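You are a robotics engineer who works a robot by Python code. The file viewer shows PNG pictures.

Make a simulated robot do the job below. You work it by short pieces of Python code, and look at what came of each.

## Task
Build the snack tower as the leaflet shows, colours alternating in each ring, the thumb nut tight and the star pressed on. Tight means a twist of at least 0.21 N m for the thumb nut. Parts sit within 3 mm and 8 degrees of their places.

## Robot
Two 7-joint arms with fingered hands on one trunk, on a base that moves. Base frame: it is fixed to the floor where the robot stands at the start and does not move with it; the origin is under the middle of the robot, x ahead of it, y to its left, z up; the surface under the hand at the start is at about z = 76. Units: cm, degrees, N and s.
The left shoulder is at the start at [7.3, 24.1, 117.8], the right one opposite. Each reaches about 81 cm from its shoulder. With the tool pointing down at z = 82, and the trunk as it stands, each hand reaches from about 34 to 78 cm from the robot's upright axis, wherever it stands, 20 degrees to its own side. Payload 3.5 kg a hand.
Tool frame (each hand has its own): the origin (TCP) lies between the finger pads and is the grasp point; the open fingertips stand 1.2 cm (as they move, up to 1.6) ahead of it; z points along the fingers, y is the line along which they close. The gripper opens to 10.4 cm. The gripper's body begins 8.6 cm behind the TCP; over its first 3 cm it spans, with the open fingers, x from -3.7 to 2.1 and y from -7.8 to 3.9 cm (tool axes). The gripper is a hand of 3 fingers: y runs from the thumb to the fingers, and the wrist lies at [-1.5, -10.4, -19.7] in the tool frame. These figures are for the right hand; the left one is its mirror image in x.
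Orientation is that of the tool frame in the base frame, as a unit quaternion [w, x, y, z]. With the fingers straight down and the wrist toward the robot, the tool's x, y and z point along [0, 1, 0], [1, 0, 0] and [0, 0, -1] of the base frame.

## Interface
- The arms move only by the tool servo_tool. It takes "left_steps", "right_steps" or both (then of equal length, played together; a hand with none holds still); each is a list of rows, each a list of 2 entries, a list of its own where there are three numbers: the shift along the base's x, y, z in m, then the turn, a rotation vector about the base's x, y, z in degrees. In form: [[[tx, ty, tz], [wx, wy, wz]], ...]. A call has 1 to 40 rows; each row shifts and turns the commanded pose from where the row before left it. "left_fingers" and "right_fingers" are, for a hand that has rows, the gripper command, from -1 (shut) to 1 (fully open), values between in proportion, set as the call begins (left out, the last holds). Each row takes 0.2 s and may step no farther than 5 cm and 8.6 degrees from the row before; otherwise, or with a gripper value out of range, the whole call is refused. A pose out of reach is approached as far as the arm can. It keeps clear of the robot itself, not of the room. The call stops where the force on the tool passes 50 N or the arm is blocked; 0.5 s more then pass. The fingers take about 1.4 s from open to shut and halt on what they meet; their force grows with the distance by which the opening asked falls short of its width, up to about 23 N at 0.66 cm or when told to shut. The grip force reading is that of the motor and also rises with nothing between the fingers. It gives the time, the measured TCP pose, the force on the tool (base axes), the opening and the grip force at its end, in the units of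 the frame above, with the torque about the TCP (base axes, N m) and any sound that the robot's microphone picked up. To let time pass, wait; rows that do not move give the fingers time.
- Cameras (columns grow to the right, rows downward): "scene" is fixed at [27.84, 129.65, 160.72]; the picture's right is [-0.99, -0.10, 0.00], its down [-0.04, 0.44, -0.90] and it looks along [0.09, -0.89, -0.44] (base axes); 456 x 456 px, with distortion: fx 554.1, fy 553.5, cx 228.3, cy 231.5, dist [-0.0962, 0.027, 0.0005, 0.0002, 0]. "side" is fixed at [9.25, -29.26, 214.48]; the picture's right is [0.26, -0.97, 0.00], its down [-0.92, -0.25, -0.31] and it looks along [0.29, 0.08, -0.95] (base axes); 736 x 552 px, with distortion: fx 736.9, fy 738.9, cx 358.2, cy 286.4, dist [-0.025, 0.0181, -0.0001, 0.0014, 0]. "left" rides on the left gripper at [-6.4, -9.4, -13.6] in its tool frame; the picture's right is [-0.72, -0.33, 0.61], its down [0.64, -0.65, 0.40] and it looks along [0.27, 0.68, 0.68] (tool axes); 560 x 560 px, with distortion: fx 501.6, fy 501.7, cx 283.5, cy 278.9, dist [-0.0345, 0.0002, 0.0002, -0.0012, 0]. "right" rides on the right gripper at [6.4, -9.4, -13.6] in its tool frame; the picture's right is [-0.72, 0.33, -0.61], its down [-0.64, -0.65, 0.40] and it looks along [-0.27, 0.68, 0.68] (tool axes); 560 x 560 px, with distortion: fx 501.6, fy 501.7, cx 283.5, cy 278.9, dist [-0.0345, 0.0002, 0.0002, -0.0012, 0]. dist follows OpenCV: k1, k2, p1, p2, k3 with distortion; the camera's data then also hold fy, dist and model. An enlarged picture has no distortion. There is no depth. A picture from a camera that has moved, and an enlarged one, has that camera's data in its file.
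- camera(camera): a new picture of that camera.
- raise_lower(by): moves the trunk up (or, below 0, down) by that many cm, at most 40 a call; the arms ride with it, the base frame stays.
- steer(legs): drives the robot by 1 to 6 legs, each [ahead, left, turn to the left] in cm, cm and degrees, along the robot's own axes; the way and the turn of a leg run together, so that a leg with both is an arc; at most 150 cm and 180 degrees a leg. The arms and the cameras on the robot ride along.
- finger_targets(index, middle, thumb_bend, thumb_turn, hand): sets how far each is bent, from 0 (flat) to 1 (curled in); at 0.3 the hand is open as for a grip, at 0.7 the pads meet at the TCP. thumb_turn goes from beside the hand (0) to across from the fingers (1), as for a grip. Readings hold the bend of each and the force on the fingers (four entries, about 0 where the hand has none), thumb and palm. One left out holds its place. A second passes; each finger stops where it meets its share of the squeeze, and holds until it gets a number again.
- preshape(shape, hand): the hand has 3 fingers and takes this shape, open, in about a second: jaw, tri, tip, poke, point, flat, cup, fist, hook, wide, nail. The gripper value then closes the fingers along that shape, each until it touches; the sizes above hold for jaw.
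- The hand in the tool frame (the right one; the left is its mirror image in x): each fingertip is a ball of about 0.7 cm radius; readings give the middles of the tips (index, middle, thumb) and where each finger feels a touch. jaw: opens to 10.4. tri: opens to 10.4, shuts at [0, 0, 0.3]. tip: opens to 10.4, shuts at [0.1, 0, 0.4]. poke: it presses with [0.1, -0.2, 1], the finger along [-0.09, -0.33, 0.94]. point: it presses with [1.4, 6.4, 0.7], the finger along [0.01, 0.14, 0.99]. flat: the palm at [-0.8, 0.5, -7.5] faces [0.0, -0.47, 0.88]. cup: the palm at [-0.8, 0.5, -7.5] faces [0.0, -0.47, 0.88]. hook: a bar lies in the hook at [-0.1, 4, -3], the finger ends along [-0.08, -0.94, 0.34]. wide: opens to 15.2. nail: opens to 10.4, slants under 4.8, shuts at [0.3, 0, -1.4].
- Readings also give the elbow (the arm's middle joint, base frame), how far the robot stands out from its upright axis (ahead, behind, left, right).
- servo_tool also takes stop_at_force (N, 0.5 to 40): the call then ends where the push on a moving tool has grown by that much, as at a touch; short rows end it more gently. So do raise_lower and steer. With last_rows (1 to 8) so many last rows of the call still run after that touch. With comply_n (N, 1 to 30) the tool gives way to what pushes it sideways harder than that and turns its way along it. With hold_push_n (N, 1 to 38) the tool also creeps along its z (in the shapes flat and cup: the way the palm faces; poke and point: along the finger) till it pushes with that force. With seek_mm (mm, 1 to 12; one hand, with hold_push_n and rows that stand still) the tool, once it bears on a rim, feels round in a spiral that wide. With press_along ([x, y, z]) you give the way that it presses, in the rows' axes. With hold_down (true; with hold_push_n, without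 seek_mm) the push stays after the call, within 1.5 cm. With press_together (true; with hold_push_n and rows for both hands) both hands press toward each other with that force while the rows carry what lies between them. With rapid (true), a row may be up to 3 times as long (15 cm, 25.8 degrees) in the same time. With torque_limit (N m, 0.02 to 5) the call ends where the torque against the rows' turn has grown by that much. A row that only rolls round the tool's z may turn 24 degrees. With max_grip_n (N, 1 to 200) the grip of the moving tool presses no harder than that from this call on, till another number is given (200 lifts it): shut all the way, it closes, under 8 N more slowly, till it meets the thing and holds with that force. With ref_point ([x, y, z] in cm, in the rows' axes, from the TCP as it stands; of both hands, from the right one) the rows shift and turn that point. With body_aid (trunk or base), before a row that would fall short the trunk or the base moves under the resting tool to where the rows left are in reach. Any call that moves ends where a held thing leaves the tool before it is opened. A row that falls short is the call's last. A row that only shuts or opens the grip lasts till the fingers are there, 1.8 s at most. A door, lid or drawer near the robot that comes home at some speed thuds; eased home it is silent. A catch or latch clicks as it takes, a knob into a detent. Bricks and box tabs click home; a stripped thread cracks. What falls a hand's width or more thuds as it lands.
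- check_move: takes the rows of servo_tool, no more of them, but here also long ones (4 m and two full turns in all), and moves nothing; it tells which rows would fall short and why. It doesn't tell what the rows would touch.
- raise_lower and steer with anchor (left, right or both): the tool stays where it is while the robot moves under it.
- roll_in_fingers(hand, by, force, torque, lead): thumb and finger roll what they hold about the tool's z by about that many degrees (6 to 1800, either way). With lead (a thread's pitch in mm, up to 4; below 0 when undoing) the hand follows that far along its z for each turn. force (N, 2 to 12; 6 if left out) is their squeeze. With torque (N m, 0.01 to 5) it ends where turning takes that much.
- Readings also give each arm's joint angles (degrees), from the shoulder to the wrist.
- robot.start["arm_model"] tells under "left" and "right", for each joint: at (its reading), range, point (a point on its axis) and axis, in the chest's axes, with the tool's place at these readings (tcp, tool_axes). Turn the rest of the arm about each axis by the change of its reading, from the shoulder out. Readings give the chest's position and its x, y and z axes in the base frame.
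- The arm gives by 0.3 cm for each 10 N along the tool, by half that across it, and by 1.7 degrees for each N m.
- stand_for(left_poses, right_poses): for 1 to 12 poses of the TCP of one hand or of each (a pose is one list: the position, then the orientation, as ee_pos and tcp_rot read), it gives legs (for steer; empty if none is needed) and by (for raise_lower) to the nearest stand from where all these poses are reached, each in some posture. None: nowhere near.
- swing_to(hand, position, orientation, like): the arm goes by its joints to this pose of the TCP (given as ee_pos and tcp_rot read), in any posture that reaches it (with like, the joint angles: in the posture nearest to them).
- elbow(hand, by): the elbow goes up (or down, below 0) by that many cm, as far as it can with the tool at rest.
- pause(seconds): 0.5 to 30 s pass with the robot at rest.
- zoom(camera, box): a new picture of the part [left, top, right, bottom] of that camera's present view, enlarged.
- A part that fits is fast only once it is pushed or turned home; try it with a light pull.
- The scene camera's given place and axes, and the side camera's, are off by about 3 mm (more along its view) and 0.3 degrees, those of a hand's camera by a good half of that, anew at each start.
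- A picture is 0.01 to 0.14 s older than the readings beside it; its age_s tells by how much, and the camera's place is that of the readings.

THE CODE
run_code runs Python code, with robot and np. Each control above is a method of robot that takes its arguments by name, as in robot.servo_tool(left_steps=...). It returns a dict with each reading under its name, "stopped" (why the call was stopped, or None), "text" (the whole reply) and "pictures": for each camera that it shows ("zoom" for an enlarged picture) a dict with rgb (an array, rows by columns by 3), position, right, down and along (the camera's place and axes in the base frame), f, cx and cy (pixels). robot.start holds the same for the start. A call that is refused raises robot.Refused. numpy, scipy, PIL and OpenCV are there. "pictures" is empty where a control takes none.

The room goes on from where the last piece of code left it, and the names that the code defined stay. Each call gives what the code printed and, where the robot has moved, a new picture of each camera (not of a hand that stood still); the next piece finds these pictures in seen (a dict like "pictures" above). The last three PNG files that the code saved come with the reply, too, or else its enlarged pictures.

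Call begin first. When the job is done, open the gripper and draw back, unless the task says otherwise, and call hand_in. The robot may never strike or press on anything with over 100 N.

Request:
begin()

```text
The code runs in /workdir/runs/start0.
time_s: 0.0
left_ee_pos: [53.03, 5.35, 117.34]
left_tcp_rot: [0.0, 0.707, 0.707, 0.0]
left_force: [0.5, -0.3, -0.8]
left_ft_torque: [-0.01, 0.0, -0.03]
left_finger_gap: 10.37
left_gripper_force: 0.0
left_shape: jaw
left_bend: [0.3, 0.3, 0.3, 0.97]
left_finger forces: [0.0, 0.0, 0.0, 0.0, 0.0, 0.0]
left_fingertips: [[-0.61, 5.78, 0.27], [1.06, 5.84, 0.35], [0.02, -5.95, 0.22]]
left_joint angles: [99.4, 12.8, -52.9, 94.2, 53.0, -115.2, 61.0]
left_elbow: [37.14, 28.25, 119.96]
right_ee_pos: [42.1, -26.14, 101.52]
right_tcp_rot: [-0.001, 0.707, 0.707, 0.0]
right_force: [0.5, -0.6, 0.9]
right_ft_torque: [-0.01, 0.03, 0.02]
right_finger_gap: 10.35
right_gripper_force: 0.1
right_shape: jaw
right_bend: [0.3, 0.3, 0.3, 0.97]
right_finger forces: [0.0, 0.1, 0.0, 0.1, 0.1, 0.0]
right_fingertips: [[0.58, 5.82, 0.27], [-1.04, 5.85, 0.48], [-0.03, -5.92, 0.22]]
right_joint angles: [43.2, 45.1, -13.3, 141.1, 48.5, -114.9, 46.1]
right_elbow: [21.99, -44.83, 101.61]
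trunk travel left (down, up): [-27.5, 47.9]
robot x, y, heading: [0.1, -0.1, 0.1]
stands out: [60.7, 24.0, 35.4, 52.4]
chest position: [5.26, 0.03, 118.14]
chest axes: [[0.989, 0.0, -0.1482], [0.0, 1.0, 0.0], [0.1482, 0.0, 0.989]]
at 0 s; pictures: scene, right, left, side
```

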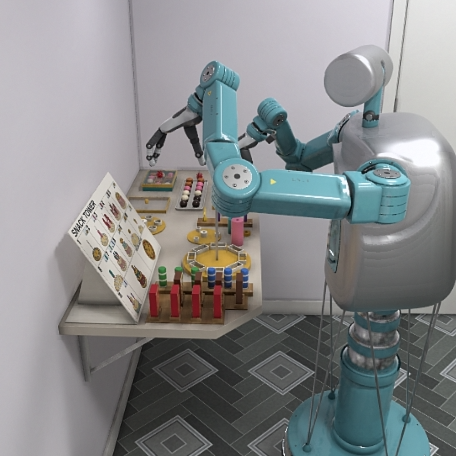

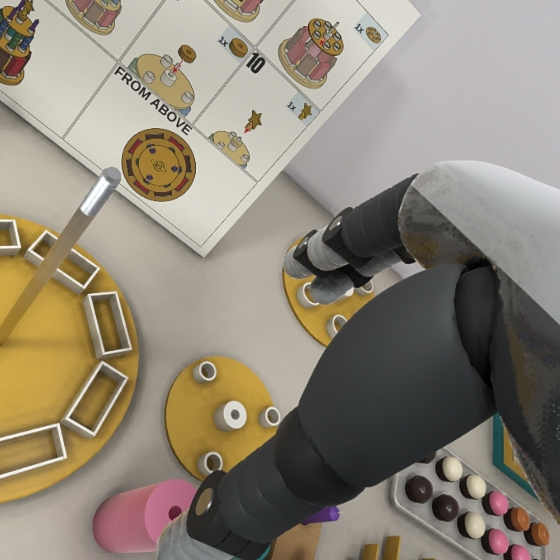

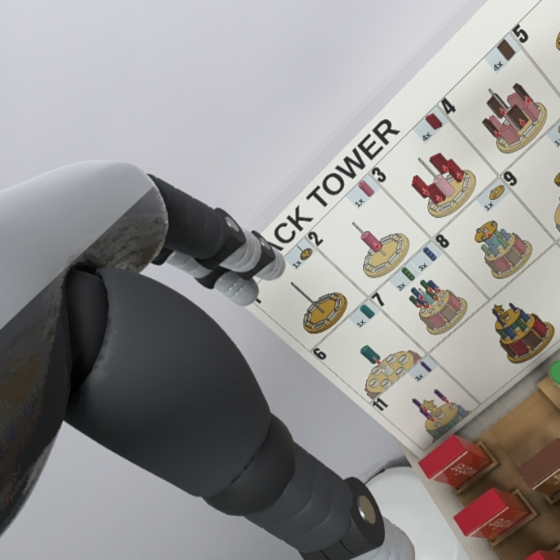

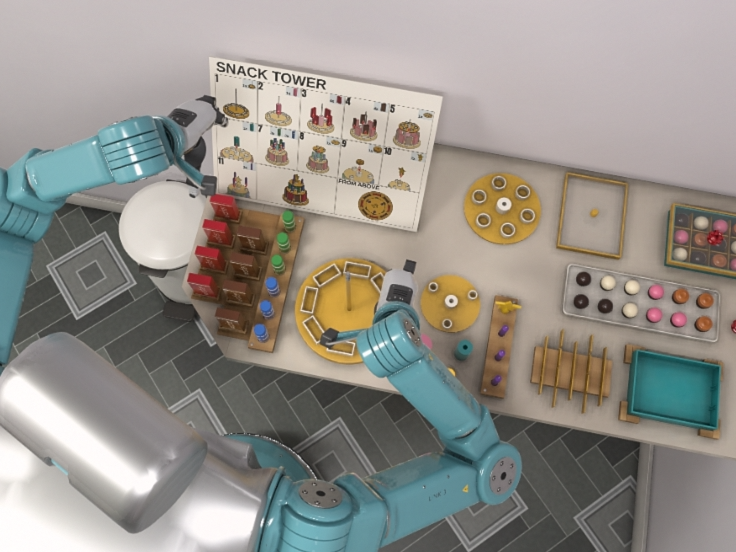

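```python
from PIL import Image
def save(p,name,scale=1):
    im=Image.fromarray(np.asarray(p['rgb']).astype(np.uint8))
    if scale!=1: im=im.resize((int(im.width*scale),int(im.height*scale)),Image.LANCZOS)
    im.save(name)
z=robot.zoom(camera='side',box=[200,50,330,180]); save(z['pictures']['zoom'],'a.png')
print({k:v for k,v in z['pictures']['zoom'].items() if k!='rgb'}, z['pictures']['zoom']['rgb'].shape)
z=robot.zoom(camera='side',box=[320,70,450,200]); save(z['pictures']['zoom'],'b.png')
z=robot.zoom(camera='side',box=[260,140,420,240]); save(z['pictures']['zoom'],'c.png')
print(robot.start.keys())
print({k:v for k,v in robot.start['pictures']['side'].items() if k!='rgb'})
print(robot.start['arm_model'])
```

```text
{'position': array([  9.25, -29.26, 214.48]), 'right': array([ 0.2619, -0.9651,  0.    ]), 'down': array([-0.919 , -0.2493, -0.3055]), 'along': array([ 0.2949,  0.08  , -0.9522]), 'f': 3107.5, 'cx': 762.6, 'cy': 998.1, 'age_s': 0.053} (550, 736, 3)
dict_keys(['stopped', 'text', 'time_s', 'left_ee_pos', 'left_tcp_rot', 'left_force', 'left_ft_torque', 'left_finger_gap', 'left_gripper_force', 'left_shape', 'left_bend', 'left_finger forces', 'left_fingertips', 'left_joint angles', 'left_elbow', 'right_ee_pos', 'right_tcp_rot', 'right_force', 'right_ft_torque', 'right_finger_gap', 'right_gripper_force', 'right_shape', 'right_bend', 'right_finger forces', 'right_fingertips', 'right_joint angles', 'right_elbow', 'trunk travel left (down, up)', 'robot x, y, heading', 'stands out', 'chest position', 'chest axes', 'pictures', 'arm_model'])
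{'position': array([  9.25, -29.26, 214.48]), 'right': array([ 0.2619, -0.9651,  0.    ]), 'down': array([-0.919 , -0.2493, -0.3055]), 'along': array([ 0.2949,  0.08  , -0.9522]), 'f': 736.9, 'cx': 358.2, 'cy': 286.4, 'fy': 738.9, 'dist': array([-0.025 ,  0.0181, -0.0001,  0.0014,  0.    ]), 'model': 'radial', 'age_s': 0.053}
{'left': {'at': [99.41, 12.78, -52.85, 94.22, 52.98, -115.17, 60.99], 'range': [[-66.0, 170.0], [-23.0, 147.0], [-147.0, 147.0], [2.0, 144.0], [-164.0, 164.0], [-115.0, 115.0], [-172.0, 172.0]], 'point': [[2.0, 17.35, 0.0], [2.0, 24.05, 0.0], [10.71, 26.05, 1.44], [31.23, 28.49, 6.61], [34.04, 21.91, 12.64], [34.12, 6.92, 24.21], [38.05, 6.92, 20.35]], 'axis': [[0.0, -1.0, 0.0], [-0.1636, 0.0, 0.9865], [-0.9621, -0.2212, -0.1595], [0.2622, -0.5889, -0.7645], [-0.0042, 0.7915, -0.6111], [-0.6127, -0.485, -0.624], [-0.7135, -0.0001, 0.7007]], 'slides': [False, False, False, False, False, False, False], 'tcp': [47.37, 5.42, 6.25], 'tool_axes': [[-0.0001, 1.0, 0.0001], [0.989, 0.0001, 0.1481], [0.1481, 0.0001, -0.989]]}, 'right': {'at': [43.21, 45.14, -13.34, 141.1, 48.55, -114.91, 46.1], 'range': [[-66.0, 170.0], [-23.0, 147.0], [-147.0, 147.0], [2.0, 144.0], [-164.0, 164.0], [-115.0, 115.0], [-172.0, 172.0]], 'point': [[2.0, -17.35, 0.0], [2.0, -24.05, 0.0], [6.37, -30.47, -4.65], [18.93, -44.96, -13.94], [22.88, -40.05, -7.02], [25.53, -27.67, 7.06], [29.45, -27.67, 3.21]], 'axis': [[0.0, -1.0, 0.0], [-0.7289, 0.0, -0.6846], [0.483, -0.7088, -0.5142], [-0.3039, -0.6864, 0.6607], [0.1398, 0.6538, 0.7436], [0.5051, -0.693, 0.5144], [0.7136, 0.0001, -0.7006]], 'slides': [False, False, False, False, False, False, False], 'tcp': [38.78, -26.16, -10.9], 'tool_axes': [[-0.0004, 1.0, -0.0003], [0.9889, 0.0005, 0.1483], [0.1483, -0.0003, -0.9889]]}}
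at 0 s; pictures: a.png, b.png, c.png
```

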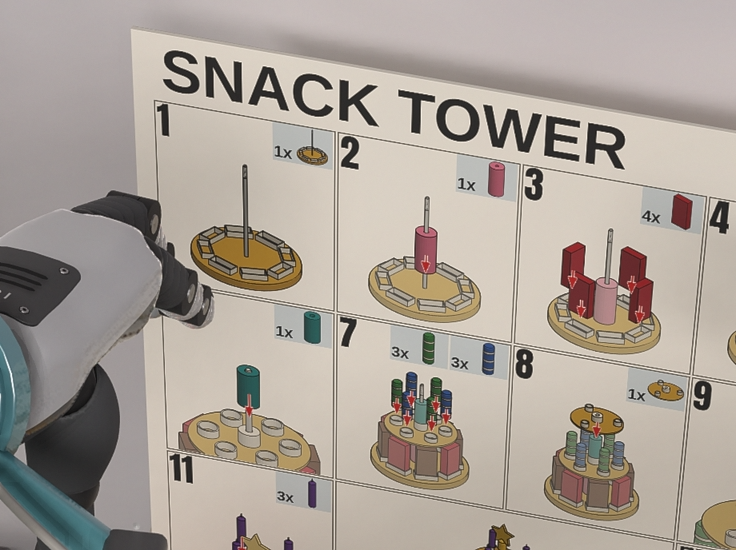

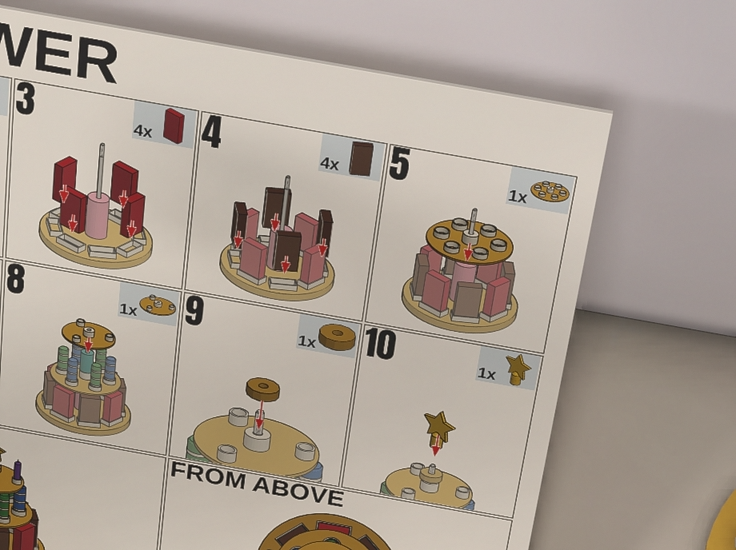

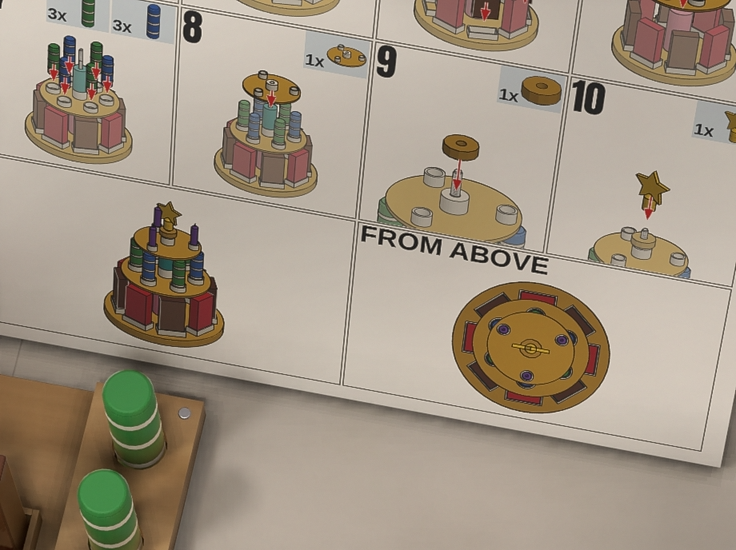

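```python
z=robot.zoom(camera='side',box=[175,185,315,365]); save(z['pictures']['zoom'],'a.png')
z=robot.zoom(camera='side',box=[400,260,540,410]); save(z['pictures']['zoom'],'b.png')
z=robot.zoom(camera='side',box=[440,160,640,270]); save(z['pictures']['zoom'],'c.png')
```

```text
at 0 s; pictures: a.png, b.png, c.png
```

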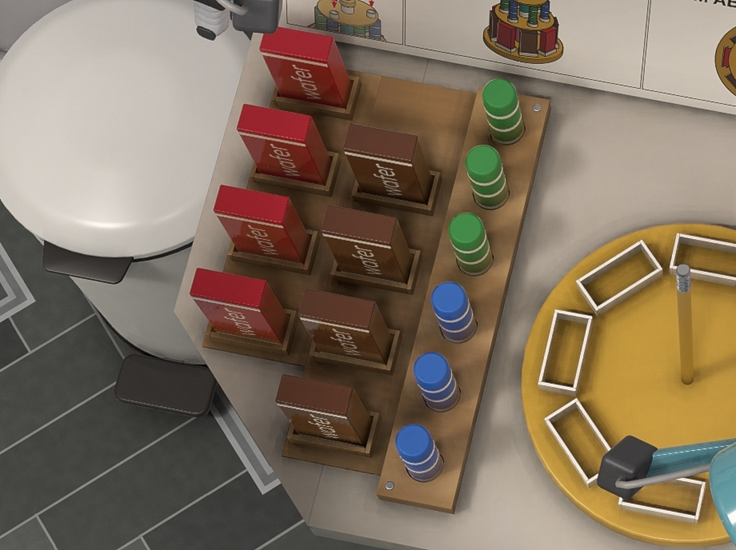

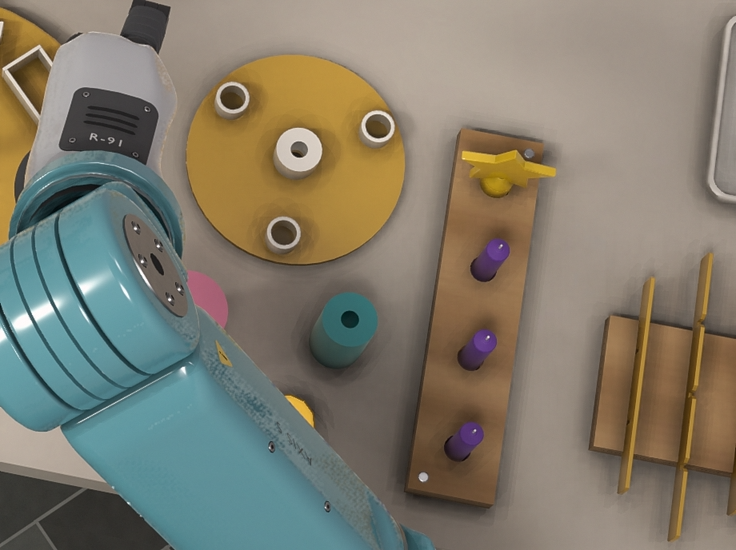

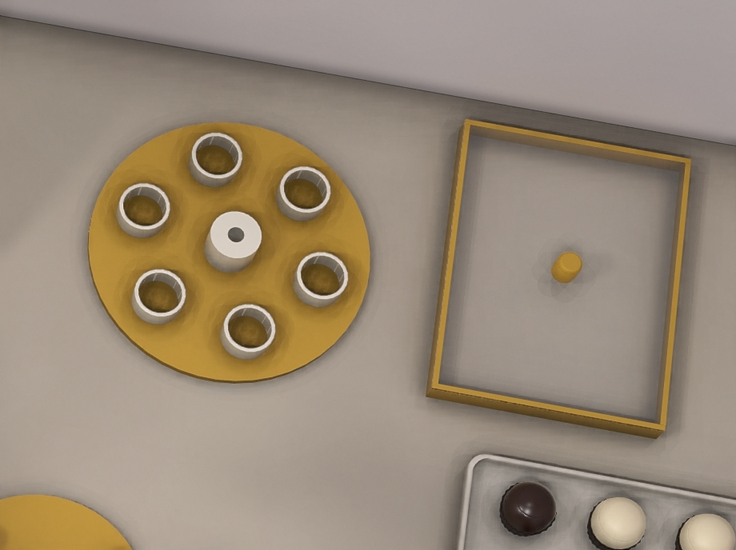

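```python
z=robot.zoom(camera='scene',box=[130,200,270,340]); save(z['pictures']['zoom'],'a.png')
z=robot.zoom(camera='right',box=[100,110,220,210]); save(z['pictures']['zoom'],'b.png')
z=robot.zoom(camera='left',box=[340,240,560,460]); save(z['pictures']['zoom'],'c.png')
```

```text
at 0 s; pictures: a.png, b.png, c.png
```

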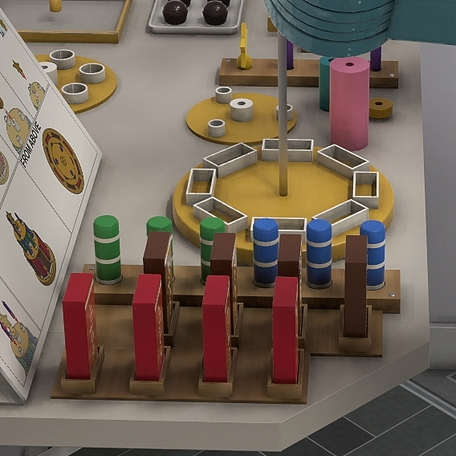

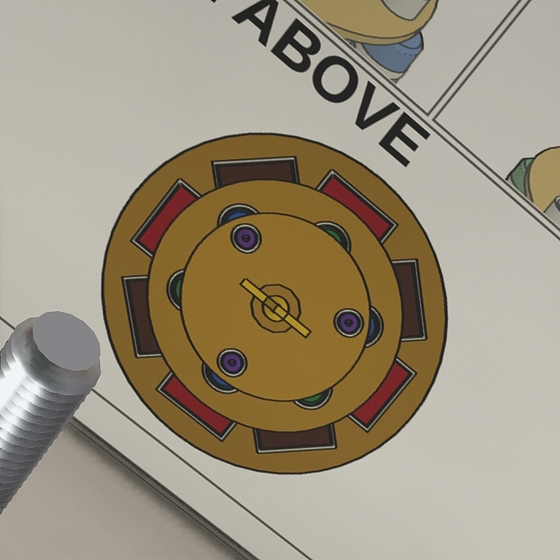

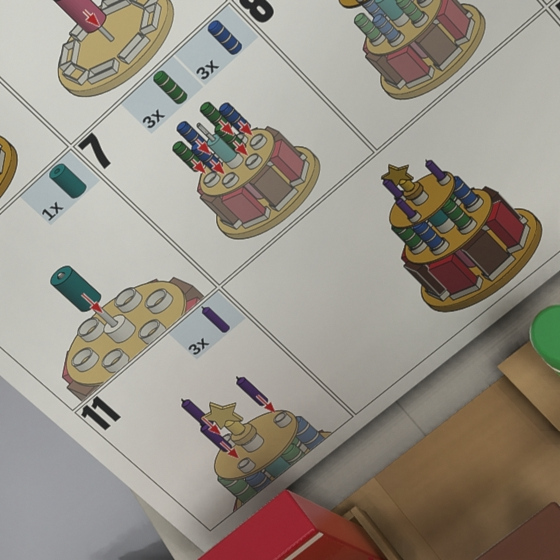

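```python
import cv2, json, time
from scipy.spatial.transform import Rotation as Rot
np.set_printoptions(precision=2,suppress=True,linewidth=160)
def Kof(p):
    return np.array([[p['f'],0,p['cx']],[0,p.get('fy',p['f']),p['cy']],[0,0,1.]]), np.array(p.get('dist',np.zeros(5)),float)
def Rof(p):
    R=np.array([p['right'],p['down'],p['along']],float)
    u,s,vt=np.linalg.svd(R); return u@vt
def ray(p,u,v):
    K,d=Kof(p)
    xy=cv2.undistortPoints(np.array([[[u,v]]],float),K,d)[0,0]
    r=Rof(p).T@np.array([xy[0],xy[1],1.]); return np.array(p['position'],float), r/np.linalg.norm(r)
def onz(p,u,v,z):
    o,r=ray(p,u,v); return o+r*(z-o[2])/r[2]
def proj(p,X):
    X=np.atleast_2d(np.array(X,float)); K,d=Kof(p)
    Xc=(X-np.array(p['position']))@Rof(p).T
    uv,_=cv2.projectPoints(Xc,np.zeros(3),np.zeros(3),K,d); return uv[:,0,:]
def tri(obs):
    A=np.zeros((3,3));b=np.zeros(3);rs=[]
    for p,u,v in obs:
        o,r=ray(p,u,v);M=np.eye(3)-np.outer(r,r);A+=M;b+=M@o;rs.append((o,M))
    X=np.linalg.solve(A,b); return X,[float(np.linalg.norm(M@(X-o))) for o,M in rs]
S=robot.start['pictures']
sd=S['side']
for n,(u,v,z) in dict(rodbase=(349,309,77.5),midplate=(502,207,76.3),topplate=(450,303,76.3),teal=(463,351,76),pink=(423,346,76),nut=(450,373,77),star=(507,308,79),c1=(503,333,78),c3=(495,383,78),g1=(288,225,78),b3=(261,338,78),r1=(229,218,77),r4=(207,296,77),br1=(252,247,77),br4=(232,329,77),edge1=(223,357,76),edge2=(736,458,76),back=(437,145,76),back2=(736,192,76),leafR=(417,231,76)).items():
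    print(n,onz(sd,u,v,z))
print(tri([(S['side'],348,274),(S['right'],112,175)]))
print(robot.start['text'])
```

```text
rodbase [ 46.79 -17.23  77.5 ]
midplate [ 76.1  -41.52  76.3 ]
topplate [ 53.46 -35.86  76.3 ]
teal [ 44.86 -40.44  76.  ]
pink [ 43.81 -32.8   76.  ]
nut [ 39.83 -38.93  77.  ]
star [ 54.48 -46.49  79.  ]
c1 [ 49.76 -46.88  78.  ]
c3 [ 39.96 -47.4   78.  ]
g1 [60.25 -0.87 78.  ]
b3 [36.73 -2.62 78.  ]
r1 [58.96 11.31 77.  ]
r4 [42.19 10.3  77.  ]
br1 [54.22  4.9  77.  ]
br4 [37.16  3.51 77.  ]
edge1 [31.65  3.69 76.  ]
edge2 [ 38.36 -93.52  76.  ]
back [ 86.55 -25.46  76.  ]
back2 [ 92.28 -87.58  76.  ]
leafR [ 66.57 -26.03  76.  ]
(array([ 46.51, -17.49,  99.42]), [0.08407350577081459, 0.08407350577081554])
time_s: 0.0
left_ee_pos: [53.03, 5.35, 117.34]
left_tcp_rot: [0.0, 0.707, 0.707, 0.0]
left_force: [0.5, -0.3, -0.8]
left_ft_torque: [-0.01, 0.0, -0.03]
left_finger_gap: 10.37
left_gripper_force: 0.0
left_shape: jaw
left_bend: [0.3, 0.3, 0.3, 0.97]
left_finger forces: [0.0, 0.0, 0.0, 0.0, 0.0, 0.0]
left_fingertips: [[-0.61, 5.78, 0.27], [1.06, 5.84, 0.35], [0.02, -5.95, 0.22]]
left_joint angles: [99.4, 12.8, -52.9, 94.2, 53.0, -115.2, 61.0]
left_elbow: [37.14, 28.25, 119.96]
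right_ee_pos: [42.1, -26.14, 101.52]
right_tcp_rot: [-0.001, 0.707, 0.707, 0.0]
right_force: [0.5, -0.6, 0.9]
right_ft_torque: [-0.01, 0.03, 0.02]
right_finger_gap: 10.35
right_gripper_force: 0.1
right_shape: jaw
right_bend: [0.3, 0.3, 0.3, 0.97]
right_finger forces: [0.0, 0.1, 0.0, 0.1, 0.1, 0.0]
right_fingertips: [[0.58, 5.82, 0.27], [-1.04, 5.85, 0.48], [-0.03, -5.92, 0.22]]
right_joint angles: [43.2, 45.1, -13.3, 141.1, 48.5, -114.9, 46.1]
right_elbow: [21.99, -44.83, 101.61]
trunk travel left (down, up): [-27.5, 47.9]
robot x, y, heading: [0.1, -0.1, 0.1]
stands out: [60.7, 24.0, 35.4, 52.4]
chest position: [5.26, 0.03, 118.14]
chest axes: [[0.989, 0.0, -0.1482], [0.0, 1.0, 0.0], [0.1482, 0.0, 0.989]]
at 0 s; pictures: none, as the robot has not moved
```

```python
st=dict(robot.start)
def upd(r):
    global st
    for k,v in r.items():
        if k not in('pictures',): st[k]=v
    return r
def q2R(q): return Rot.from_quat([q[1],q[2],q[3],q[0]]).as_matrix()
def R2q(R):
    q=Rot.from_matrix(R).as_quat(); return [float(q[3]),float(q[0]),float(q[1]),float(q[2])]
def P(h): return np.array(st[h+'_ee_pos'],float)
def RR(h): return q2R(st[h+'_tcp_rot'])
R0=np.array([[0,1,0],[1,0,0],[0,0,-1.]]).T
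def Rz(a): return Rot.from_euler('z',a,degrees=True).as_matrix()
def Rx(a): return Rot.from_euler('x',a,degrees=True).as_matrix()
def Ry(a): return Rot.from_euler('y',a,degrees=True).as_matrix()
def Rd(yaw,pitch=0,roll=0):
    # tool down, tool y along heading yaw; pitch>0: fingers lean forward (along tool y); roll about heading
    return Rz(yaw)@Ry(-pitch)@Rx(roll)@R0
def yawof(R): return float(np.degrees(np.arctan2(R[1,1],R[0,1])))
def rows(p0,Ra,p1,Rb,step=2.5,astep=6,n=None):
    d=(np.array(p1,float)-p0); w=Rot.from_matrix(Rb@Ra.T).as_rotvec(degrees=True)
    if n is None: n=int(max(1,np.ceil(np.linalg.norm(d)/step),np.ceil(np.linalg.norm(w)/astep)))
    return [[(d/n/100).tolist(),(w/n).tolist()] for _ in range(n)]
def show(h):
    R=RR(h)
    print(h,'t',st['time_s'],'pos',P(h),'yaw %.1f'%yawof(R),'z',R[:,2].round(3).tolist(),'F',st[h+'_force'],'T',st[h+'_ft_torque'],'gap',st[h+'_finger_gap'],'grip',st[h+'_gripper_force'],'stopped',st['stopped'])
def extra(r):
    keys=('time_s','left_','right_','trunk travel','robot x','stands out','chest ','at ')
    for l in r['text'].split('\n'):
        if not l.startswith(keys): print('  >',l)
def servo(h,rw,fingers=None,quiet=False,**kw):
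    a={h+'_steps':rw}
    if fingers is not None: a[h+'_fingers']=float(fingers)
    r=upd(robot.servo_tool(**a,**kw))
    if not quiet or r['stopped']: show(h)
    extra(r)
    return r
def move(h,p=None,R=None,step=2.5,astep=6,fingers=None,quiet=False,**kw):
    p=P(h) if p is None else np.array(p,float); R=RR(h) if R is None else R
    rw=rows(P(h),RR(h),p,R,step,astep)
    while rw:
        r=servo(h,rw[:40],fingers,quiet,**kw); rw=rw[40:]
        if r['stopped']: break
    return r
def rel(h,d,**kw): return move(h,P(h)+np.array(d,float),None,**kw)
Z=[[0,0,0],[0,0,0]]
def chk(h,p,R,p0=None,Ra=None):
    r=robot.check_move(**{h+'_steps':rows(P(h),RR(h),p,R,10,20)}); return r['text']
r=rel('right',[0,0,10])
print(r['text'])
print(chk('right',[45,-55,112],Rd(0)))
```

```text
right t 1.3 pos [ 42.15 -26.18 111.61] yaw 0.0 z [-0.004, 0.001, -1.0] F [0.1, 0.4, 0.0] T [-0.01, 0.01, 0.02] gap 10.35 grip 0.0 stopped None
  > right joints allow a turn about the tool's z of: [130.0, -220.0]
time_s: 1.3
left_ee_pos: [53.05, 5.35, 117.31]
left_tcp_rot: [0.0, 0.707, 0.707, 0.0]
left_force: [-0.8, 0.4, -0.2]
left_ft_torque: [-0.04, -0.02, -0.03]
left_finger_gap: 10.37
left_gripper_force: 0.2
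left_shape: jaw
left_bend: [0.3, 0.3, 0.3, 0.97]
left_finger forces: [0.0, 0.0, 0.0, 0.0, 0.1, 0.0]
left_fingertips: [[-0.61, 5.78, 0.27], [1.06, 5.84, 0.35], [0.02, -5.95, 0.22]]
left_joint angles: [99.3, 12.8, -52.9, 94.3, 52.9, -115.1, 61.0]
left_elbow: [37.14, 28.25, 119.96]
right_ee_pos: [42.15, -26.18, 111.61]
right_tcp_rot: [-0.002, 0.707, 0.707, -0.001]
right_force: [0.1, 0.4, 0.0]
right_ft_torque: [-0.01, 0.01, 0.02]
right_finger_gap: 10.35
right_gripper_force: 0.0
right_shape: jaw
right_bend: [0.3, 0.3, 0.3, 0.97]
right_finger forces: [0.0, 0.0, 0.0, 0.0, 0.0, 0.0]
right_fingertips: [[0.58, 5.82, 0.27], [-1.04, 5.85, 0.48], [-0.03, -5.92, 0.22]]
right_joint angles: [74.6, 53.7, -27.4, 133.8, 70.7, -115.9, 57.0]
right_elbow: [25.36, -47.81, 112.83]
right joints allow a turn about the tool's z of: [130.0, -220.0]
trunk travel left (down, up): [-27.5, 47.9]
robot x, y, heading: [0.1, -0.1, 0.1]
stands out: [60.7, 24.0, 35.4, 55.1]
chest position: [5.32, 0.06, 118.19]
chest axes: [[0.989, 0.0, -0.1477], [0.0, 1.0, 0.0], [0.1477, 0.0, 0.989]]
every row is in reach
right fingertips at the last pose, as now bent (base frame): [[50.7, -54.4, 111.7], [50.8, -56.1, 111.6], [39.0, -55.0, 111.7]]
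at 1 s; pictures: scene, right, side
```

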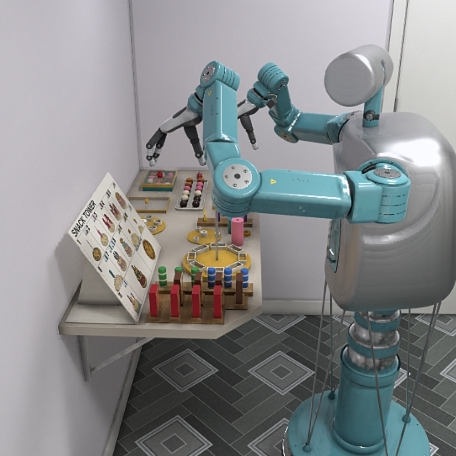

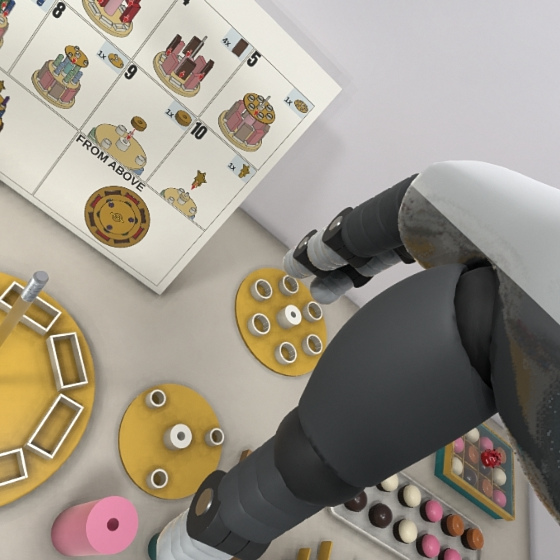

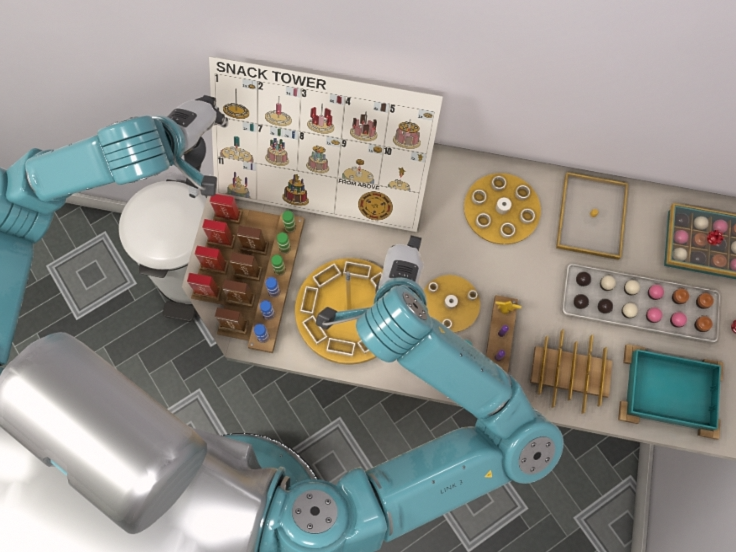

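```python
VIEWS={}
VIEWS['r0']=S['right']; VIEWS['r1']=seen['right']
print(chk('right',[38,-62,108],Rd(0)))
r=move('right',[38,-62,108],Rd(0))
def zoom(cam,box,name=None,key=None):
    z=robot.zoom(camera=cam,box=[int(round(b)) for b in box])['pictures']['zoom']
    if name: save(z,name)
    if key: VIEWS[key]=z
    return z
def zoomat(cam,X,half,name=None,key=None,pic=None):
    p=pic if pic is not None else robot.camera(camera=cam)['pictures'][cam]
    u,v=proj(p,X)[0]; H,W=p['rgb'].shape[:2]
    hw=half*W/H; hh=half
    u=min(max(u,hw),W-hw); v=min(max(v,hh),H-hh)
    return zoom(cam,[u-hw,v-hh,u+hw,v+hh],name,key)
zoomat('side',[46.5,-17.4,77],60,'a.png','s_base')
zoomat('side',[47,-39,77],70,'b.png','s_parts')
zoomat('scene',[46.5,-25,82],50,'c.png','c_base')
```

```text
every row is in reach
right fingertips at the last pose, as now bent (base frame): [[43.7, -61.4, 107.7], [43.8, -63.1, 107.6], [32.0, -62.0, 107.8]]
right t 4.8 pos [ 37.97 -62.13 108.06] yaw 0.2 z [0.001, -0.001, -1.0] F [0.3, 0.0, 0.0] T [-0.02, -0.04, 0.02] gap 10.35 grip 0.0 stopped None
  > right joints allow a turn about the tool's z of: [190.0, -60.0]
at 5 s; pictures: scene, right, side, a.png, b.png, c.png
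```

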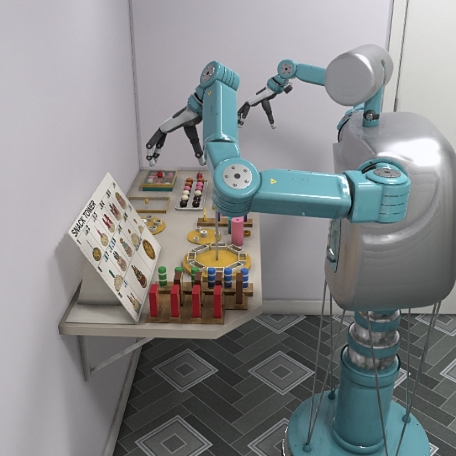

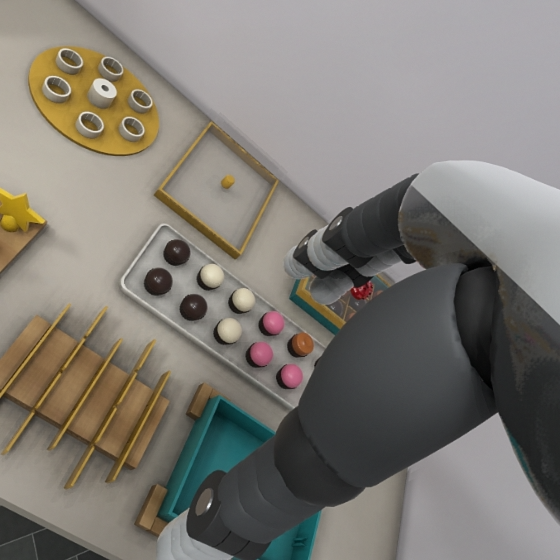

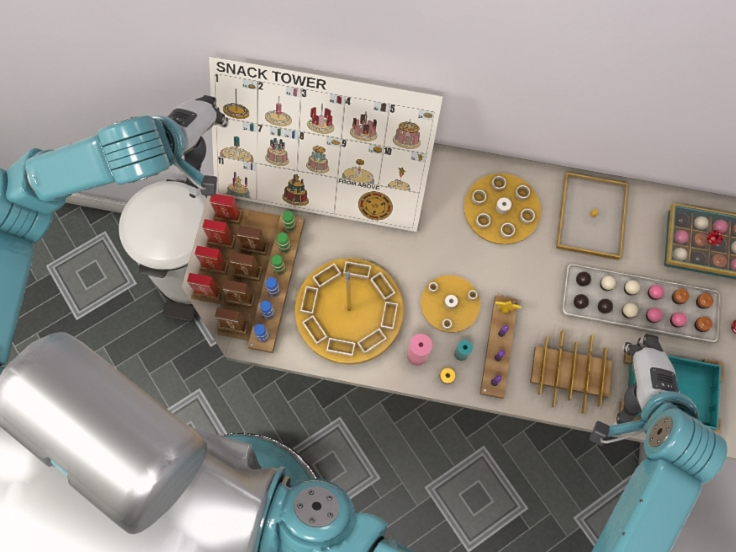

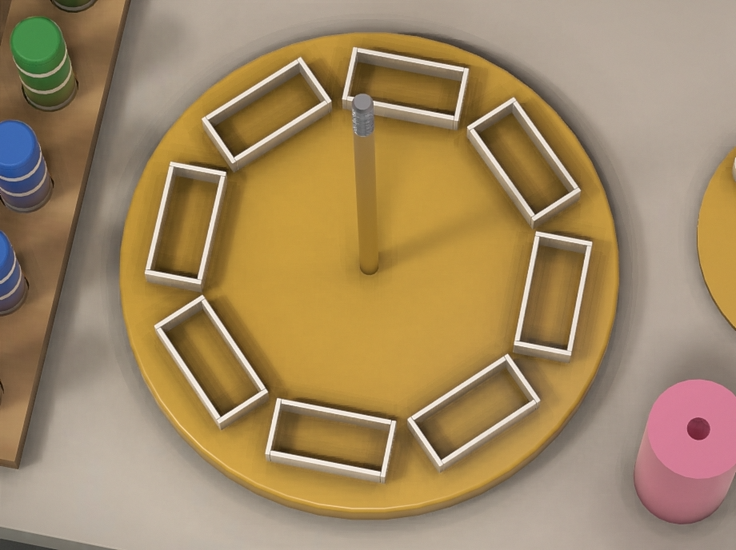

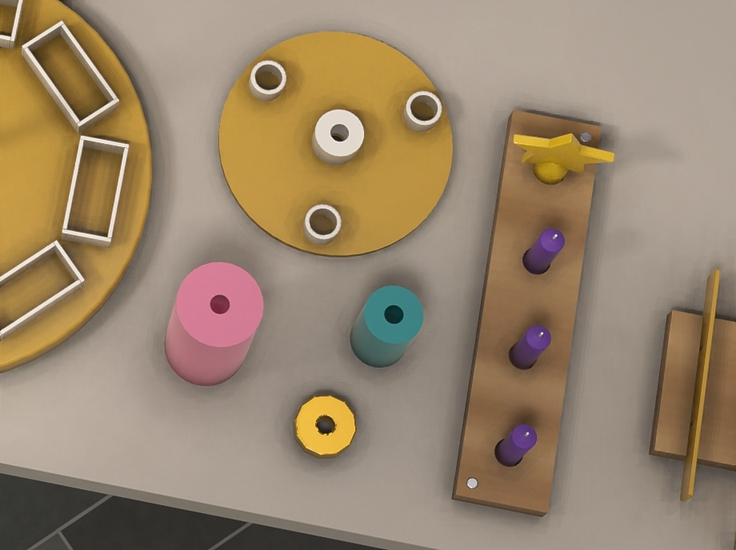

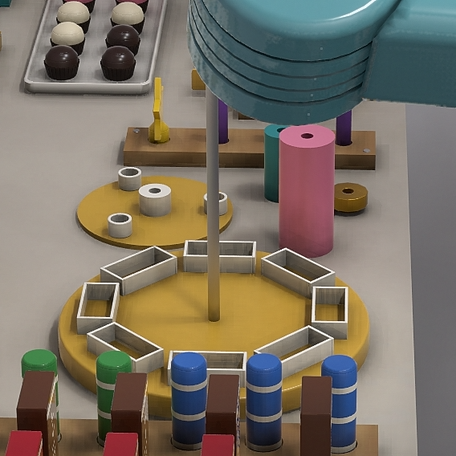

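```python
print(chk('left',[40,35,110],Rd(0)))
r=move('left',[40,35,110],Rd(0))
print(chk('left',[28,42,88],Rd(0)))
r=move('left',[28,42,90],Rd(0))
print(st['left_joint angles'],st['left_elbow'])
def viewpose(h,X,yaw,pitch=0,roll=0,ztcp=104,uv=(140,320)):
    R=Rd(yaw,pitch,roll); s=1 if h=='right' else -1
    c=np.array([6.4*s,-9.4,-13.6]); 
    rt=np.array([-0.72,0.33*s,-0.61*s]); dn=np.array([-0.64*s,-0.65,0.40]); al=np.array([-0.27*s,0.68,0.68])
    u,v=uv
    if h=='left': u=567-u
    d=R@(al+rt*(u-283.5)/501.6+dn*(v-278.9)/501.6); co=R@c
    t=(X[2]-(ztcp+co[2]))/d[2]
    return np.array(X)-t*d-co,R
for yaw,pi,ro in [(0,0,0),(45,0,0),(90,0,0),(-40,0,0),(0,-20,0),(45,-20,0),(130,0,0)]:
    p,R=viewpose('right',[46.6,-17.3,78.5],yaw,pi,ro)
    print(yaw,pi,ro,p,chk('right',p,R).split('\n')[0])
```

```text
every row is in reach
left fingertips at the last pose, as now bent (base frame): [[45.9, 34.5, 109.6], [46.0, 36.2, 109.5], [34.2, 35.1, 109.7]]
left t 8.1 pos [ 40.25  35.12 109.96] yaw -0.2 z [0.0, 0.0, -1.0] F [0.3, 0.0, 0.2] T [-0.04, 0.03, -0.02] gap 10.37 grip 0.0 stopped None
  > left joints allow a turn about the tool's z of: [210.0, -40.0]
left hand would fall short: row 2, 3 (row 2: joint 4 at its end (1 is at the shoulder); short by 6.6 cm and 0.0 degrees; another posture of the arm reaches the last pose; with body_aid the robot looks for a place from which the rows are in reach)
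left fingertips at the last pose, as now bent (base frame): [[33.7, 41.4, 87.7], [33.8, 43.1, 87.6], [22.0, 42.0, 87.8]]
left t 9.6 pos [ 35.04  37.95 101.64] yaw 0.0 z [0.0, 0.0, -1.0] F [1.7, -0.4, 0.6] T [-0.01, 0.0, 0.0] gap 10.37 grip 0.1 stopped None
  > left hand out of reach, approached as far as the arm can: row 5 (row 5: joint 4 at its end (1 is at the shoulder); short by 2.1 cm and 0.0 degrees)
  > left joints allow a turn about the tool's z of: [220.0, 0.0]
[83.3, 109.5, -67.4, 144.0, 76.0, -61.3, 41.5] [0.34, 53.23, 120.62]
0 0 0 [ 32.54 -18.57 104.  ] right hand would fall short: row 3, 4, 5 (row 3: joint 4 at its end (1 is at the shoulder); short by 1.2 cm and 0.0 degrees; the last pose is in reach with the trunk moved by -20.0 cm; with body_aid the robot looks for a place from which the rows are in reach)
45 0 0 [ 37.56 -28.14 104.  ] every row is in reach
90 0 0 [ 47.87 -31.36 104.  ] every row is in reach
-40 0 0 [ 35.02  -9.23 104.  ] right hand would fall short: row 3, 4, 5, 6 (row 3: joint 4 at its end (1 is at the shoulder); short by 2.3 cm and 2.0 degrees; another posture of the arm reaches the last pose; with body_aid the robot looks for a place from which the rows are in reach)
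0 -20 0 [ 42.74 -18.94 104.  ] every row is in reach
45 -20 0 [ 45.04 -21.19 104.  ] every row is in reach
130 0 0 [ 56.61 -27.25 104.  ] every row is in reach
at 10 s; pictures: scene, left, side
```

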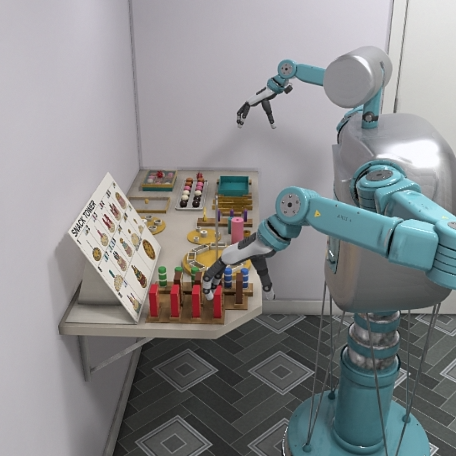

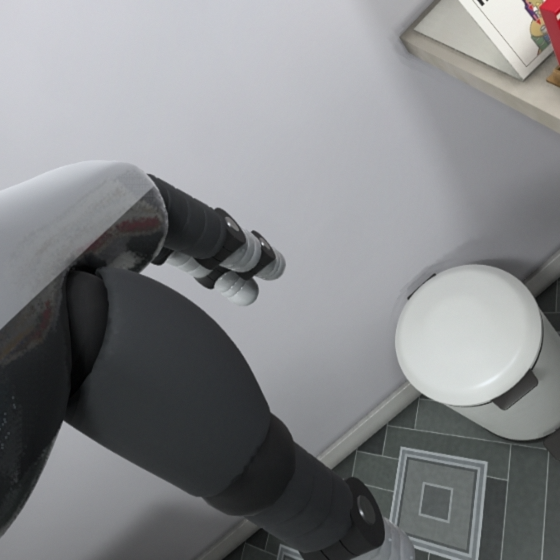

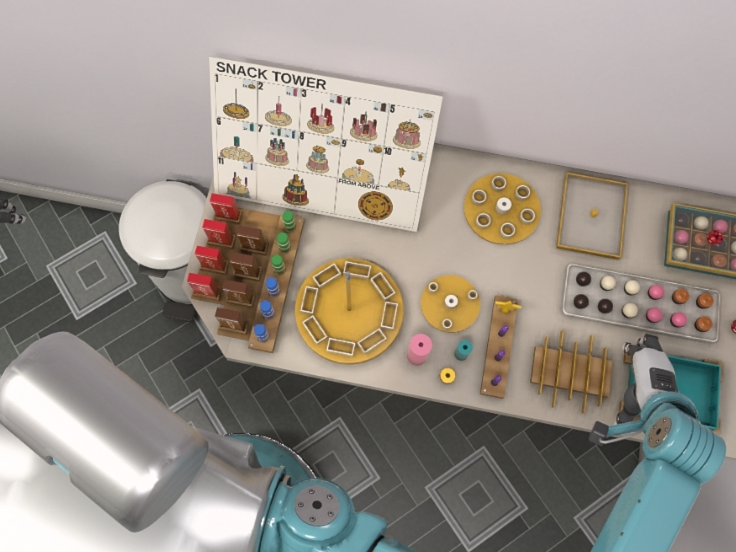

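```python
print(tri([(seen['side'],164,226),(seen['left'],468,335)]))
VIEWS['s_full']=seen['side']
def gochk(h,p,R,**kw):
    t=chk(h,p,R).split('\n')[0]
    if not t.startswith('every row'):
        print('NOT MOVED:',t); return None
    return move(h,p,R,**kw)
for p,R in [([42,48,84],Rd(10,25)),([45,50,86],Rd(20,35))]:
    print(p,chk('left',p,R))
```

```text
(array([65.97, 38.  , 38.08]), [0.5977248305685589, 0.5977248305685571])
[42, 48, 84] every row is in reach
left fingertips at the last pose, as now bent (base frame): [[47.4, 48.5, 86.3], [47.3, 50.2, 86.2], [36.8, 47.3, 81.4]]
[45, 50, 86] every row is in reach
left fingertips at the last pose, as now bent (base frame): [[49.9, 51.3, 89.2], [49.4, 53.0, 89.2], [40.6, 48.6, 82.6]]
at 10 s; pictures: scene, side
```

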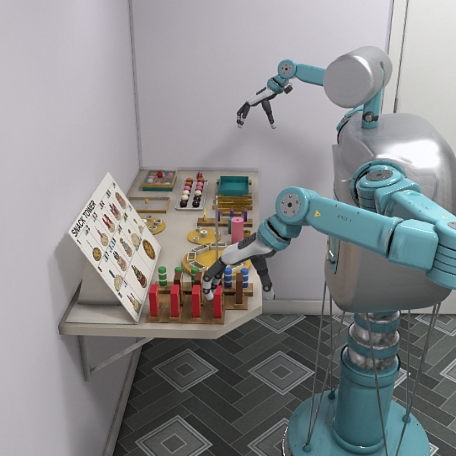

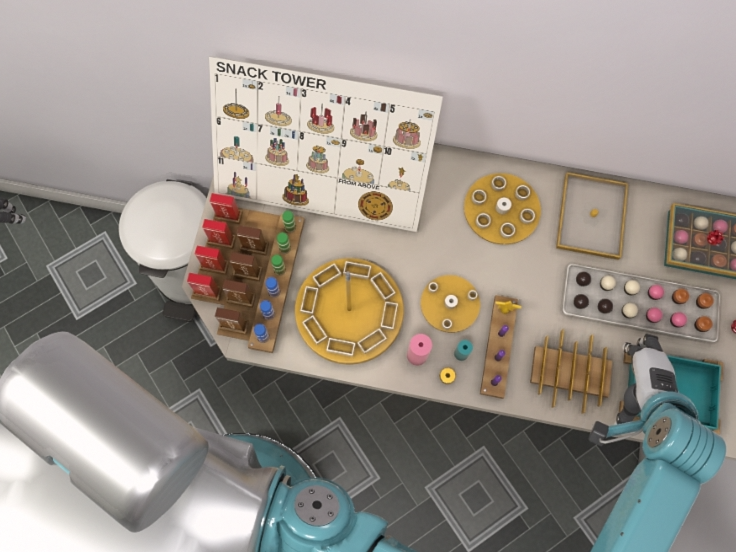

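```python
gochk('left',[42,48,84],Rd(10,25))
CAL=[]
def snap(h,key=None):
    r=upd(robot.camera(camera=h)); p=r['pictures'][h]
    p=dict(p); p['tcp']=P(h); p['Rt']=RR(h); p['hand']=h
    if key: VIEWS[key]=p
    return p
C0=[46.6,-17.3,78.5]
gochk('right',[42,-40,106],Rd(20))
for i,(yaw,pi,ro) in enumerate([(45,0,0),(0,-20,0),(45,-20,0)]):
    p,R=viewpose('right',C0,yaw,pi,ro,ztcp=105)
    if gochk('right',p,R) is None: break
    robot.pause(seconds=0.5)
    CAL.append(snap('right')); save(CAL[-1],'v%d.png'%i,1.5)
print({k:v for k,v in CAL[-1].items() if k!='rgb'})
```

```text
left t 11.9 pos [42.13 48.03 84.18] yaw 10.0 z [0.413, 0.069, -0.908] F [0.1, -0.3, -0.9] T [0.0, -0.02, 0.0] gap 10.37 grip 0.1 stopped None
  > left joints allow a turn about the tool's z of: [290.0, -100.0]
right t 14.4 pos [ 42.02 -39.94 105.91] yaw 19.8 z [0.0, -0.003, -1.0] F [0.5, 0.5, -0.3] T [-0.02, -0.01, 0.0] gap 10.35 grip 0.1 stopped None
  > right joints allow a turn about the tool's z of: [70.0, -180.0]
right t 16.1 pos [ 37.28 -28.38 105.11] yaw 45.0 z [0.006, -0.002, -1.0] F [-0.2, 0.8, 0.0] T [0.0, 0.0, -0.01] gap 10.35 grip 0.1 stopped None
  > right joints allow a turn about the tool's z of: [20.0, -190.0]
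right t 18.8 pos [ 42.38 -18.86 104.85] yaw -0.2 z [-0.344, 0.008, -0.939] F [0.1, 0.5, 0.4] T [0.01, 0.0, 0.02] gap 10.35 grip 0.1 stopped None
  > right joints allow a turn about the tool's z of: [140.0, -170.0]
right t 21.3 pos [ 44.83 -21.36 105.  ] yaw 45.0 z [-0.243, -0.236, -0.941] F [-0.6, -0.4, -0.9] T [0.0, 0.01, -0.03] gap 10.35 grip 0.0 stopped None
  > right joints allow a turn about the tool's z of: [170.0, -120.0]
{'position': array([ 37.3 , -19.79, 120.97]), 'right': array([ 0.87, -0.15,  0.46]), 'down': array([-0.08, -0.98, -0.16]), 'along': array([ 0.48,  0.11, -0.87]), 'f': 501.6, 'cx': 283.5, 'cy': 278.9, 'fy': 501.7, 'dist': array([-0.03,  0.  ,  0.  , -0.  ,  0.  ]), 'model': 'radial', 'age_s': 0.052, 'tcp': array([ 44.83, -21.36, 105.  ]), 'Rt': array([[-0.71,  0.66, -0.24],
       [ 0.71,  0.67, -0.24],
       [ 0.  , -0.34, -0.94]]), 'hand': 'right'}
at 22 s; pictures: scene, right, left, side, v0.png, v1.png, v2.png
```

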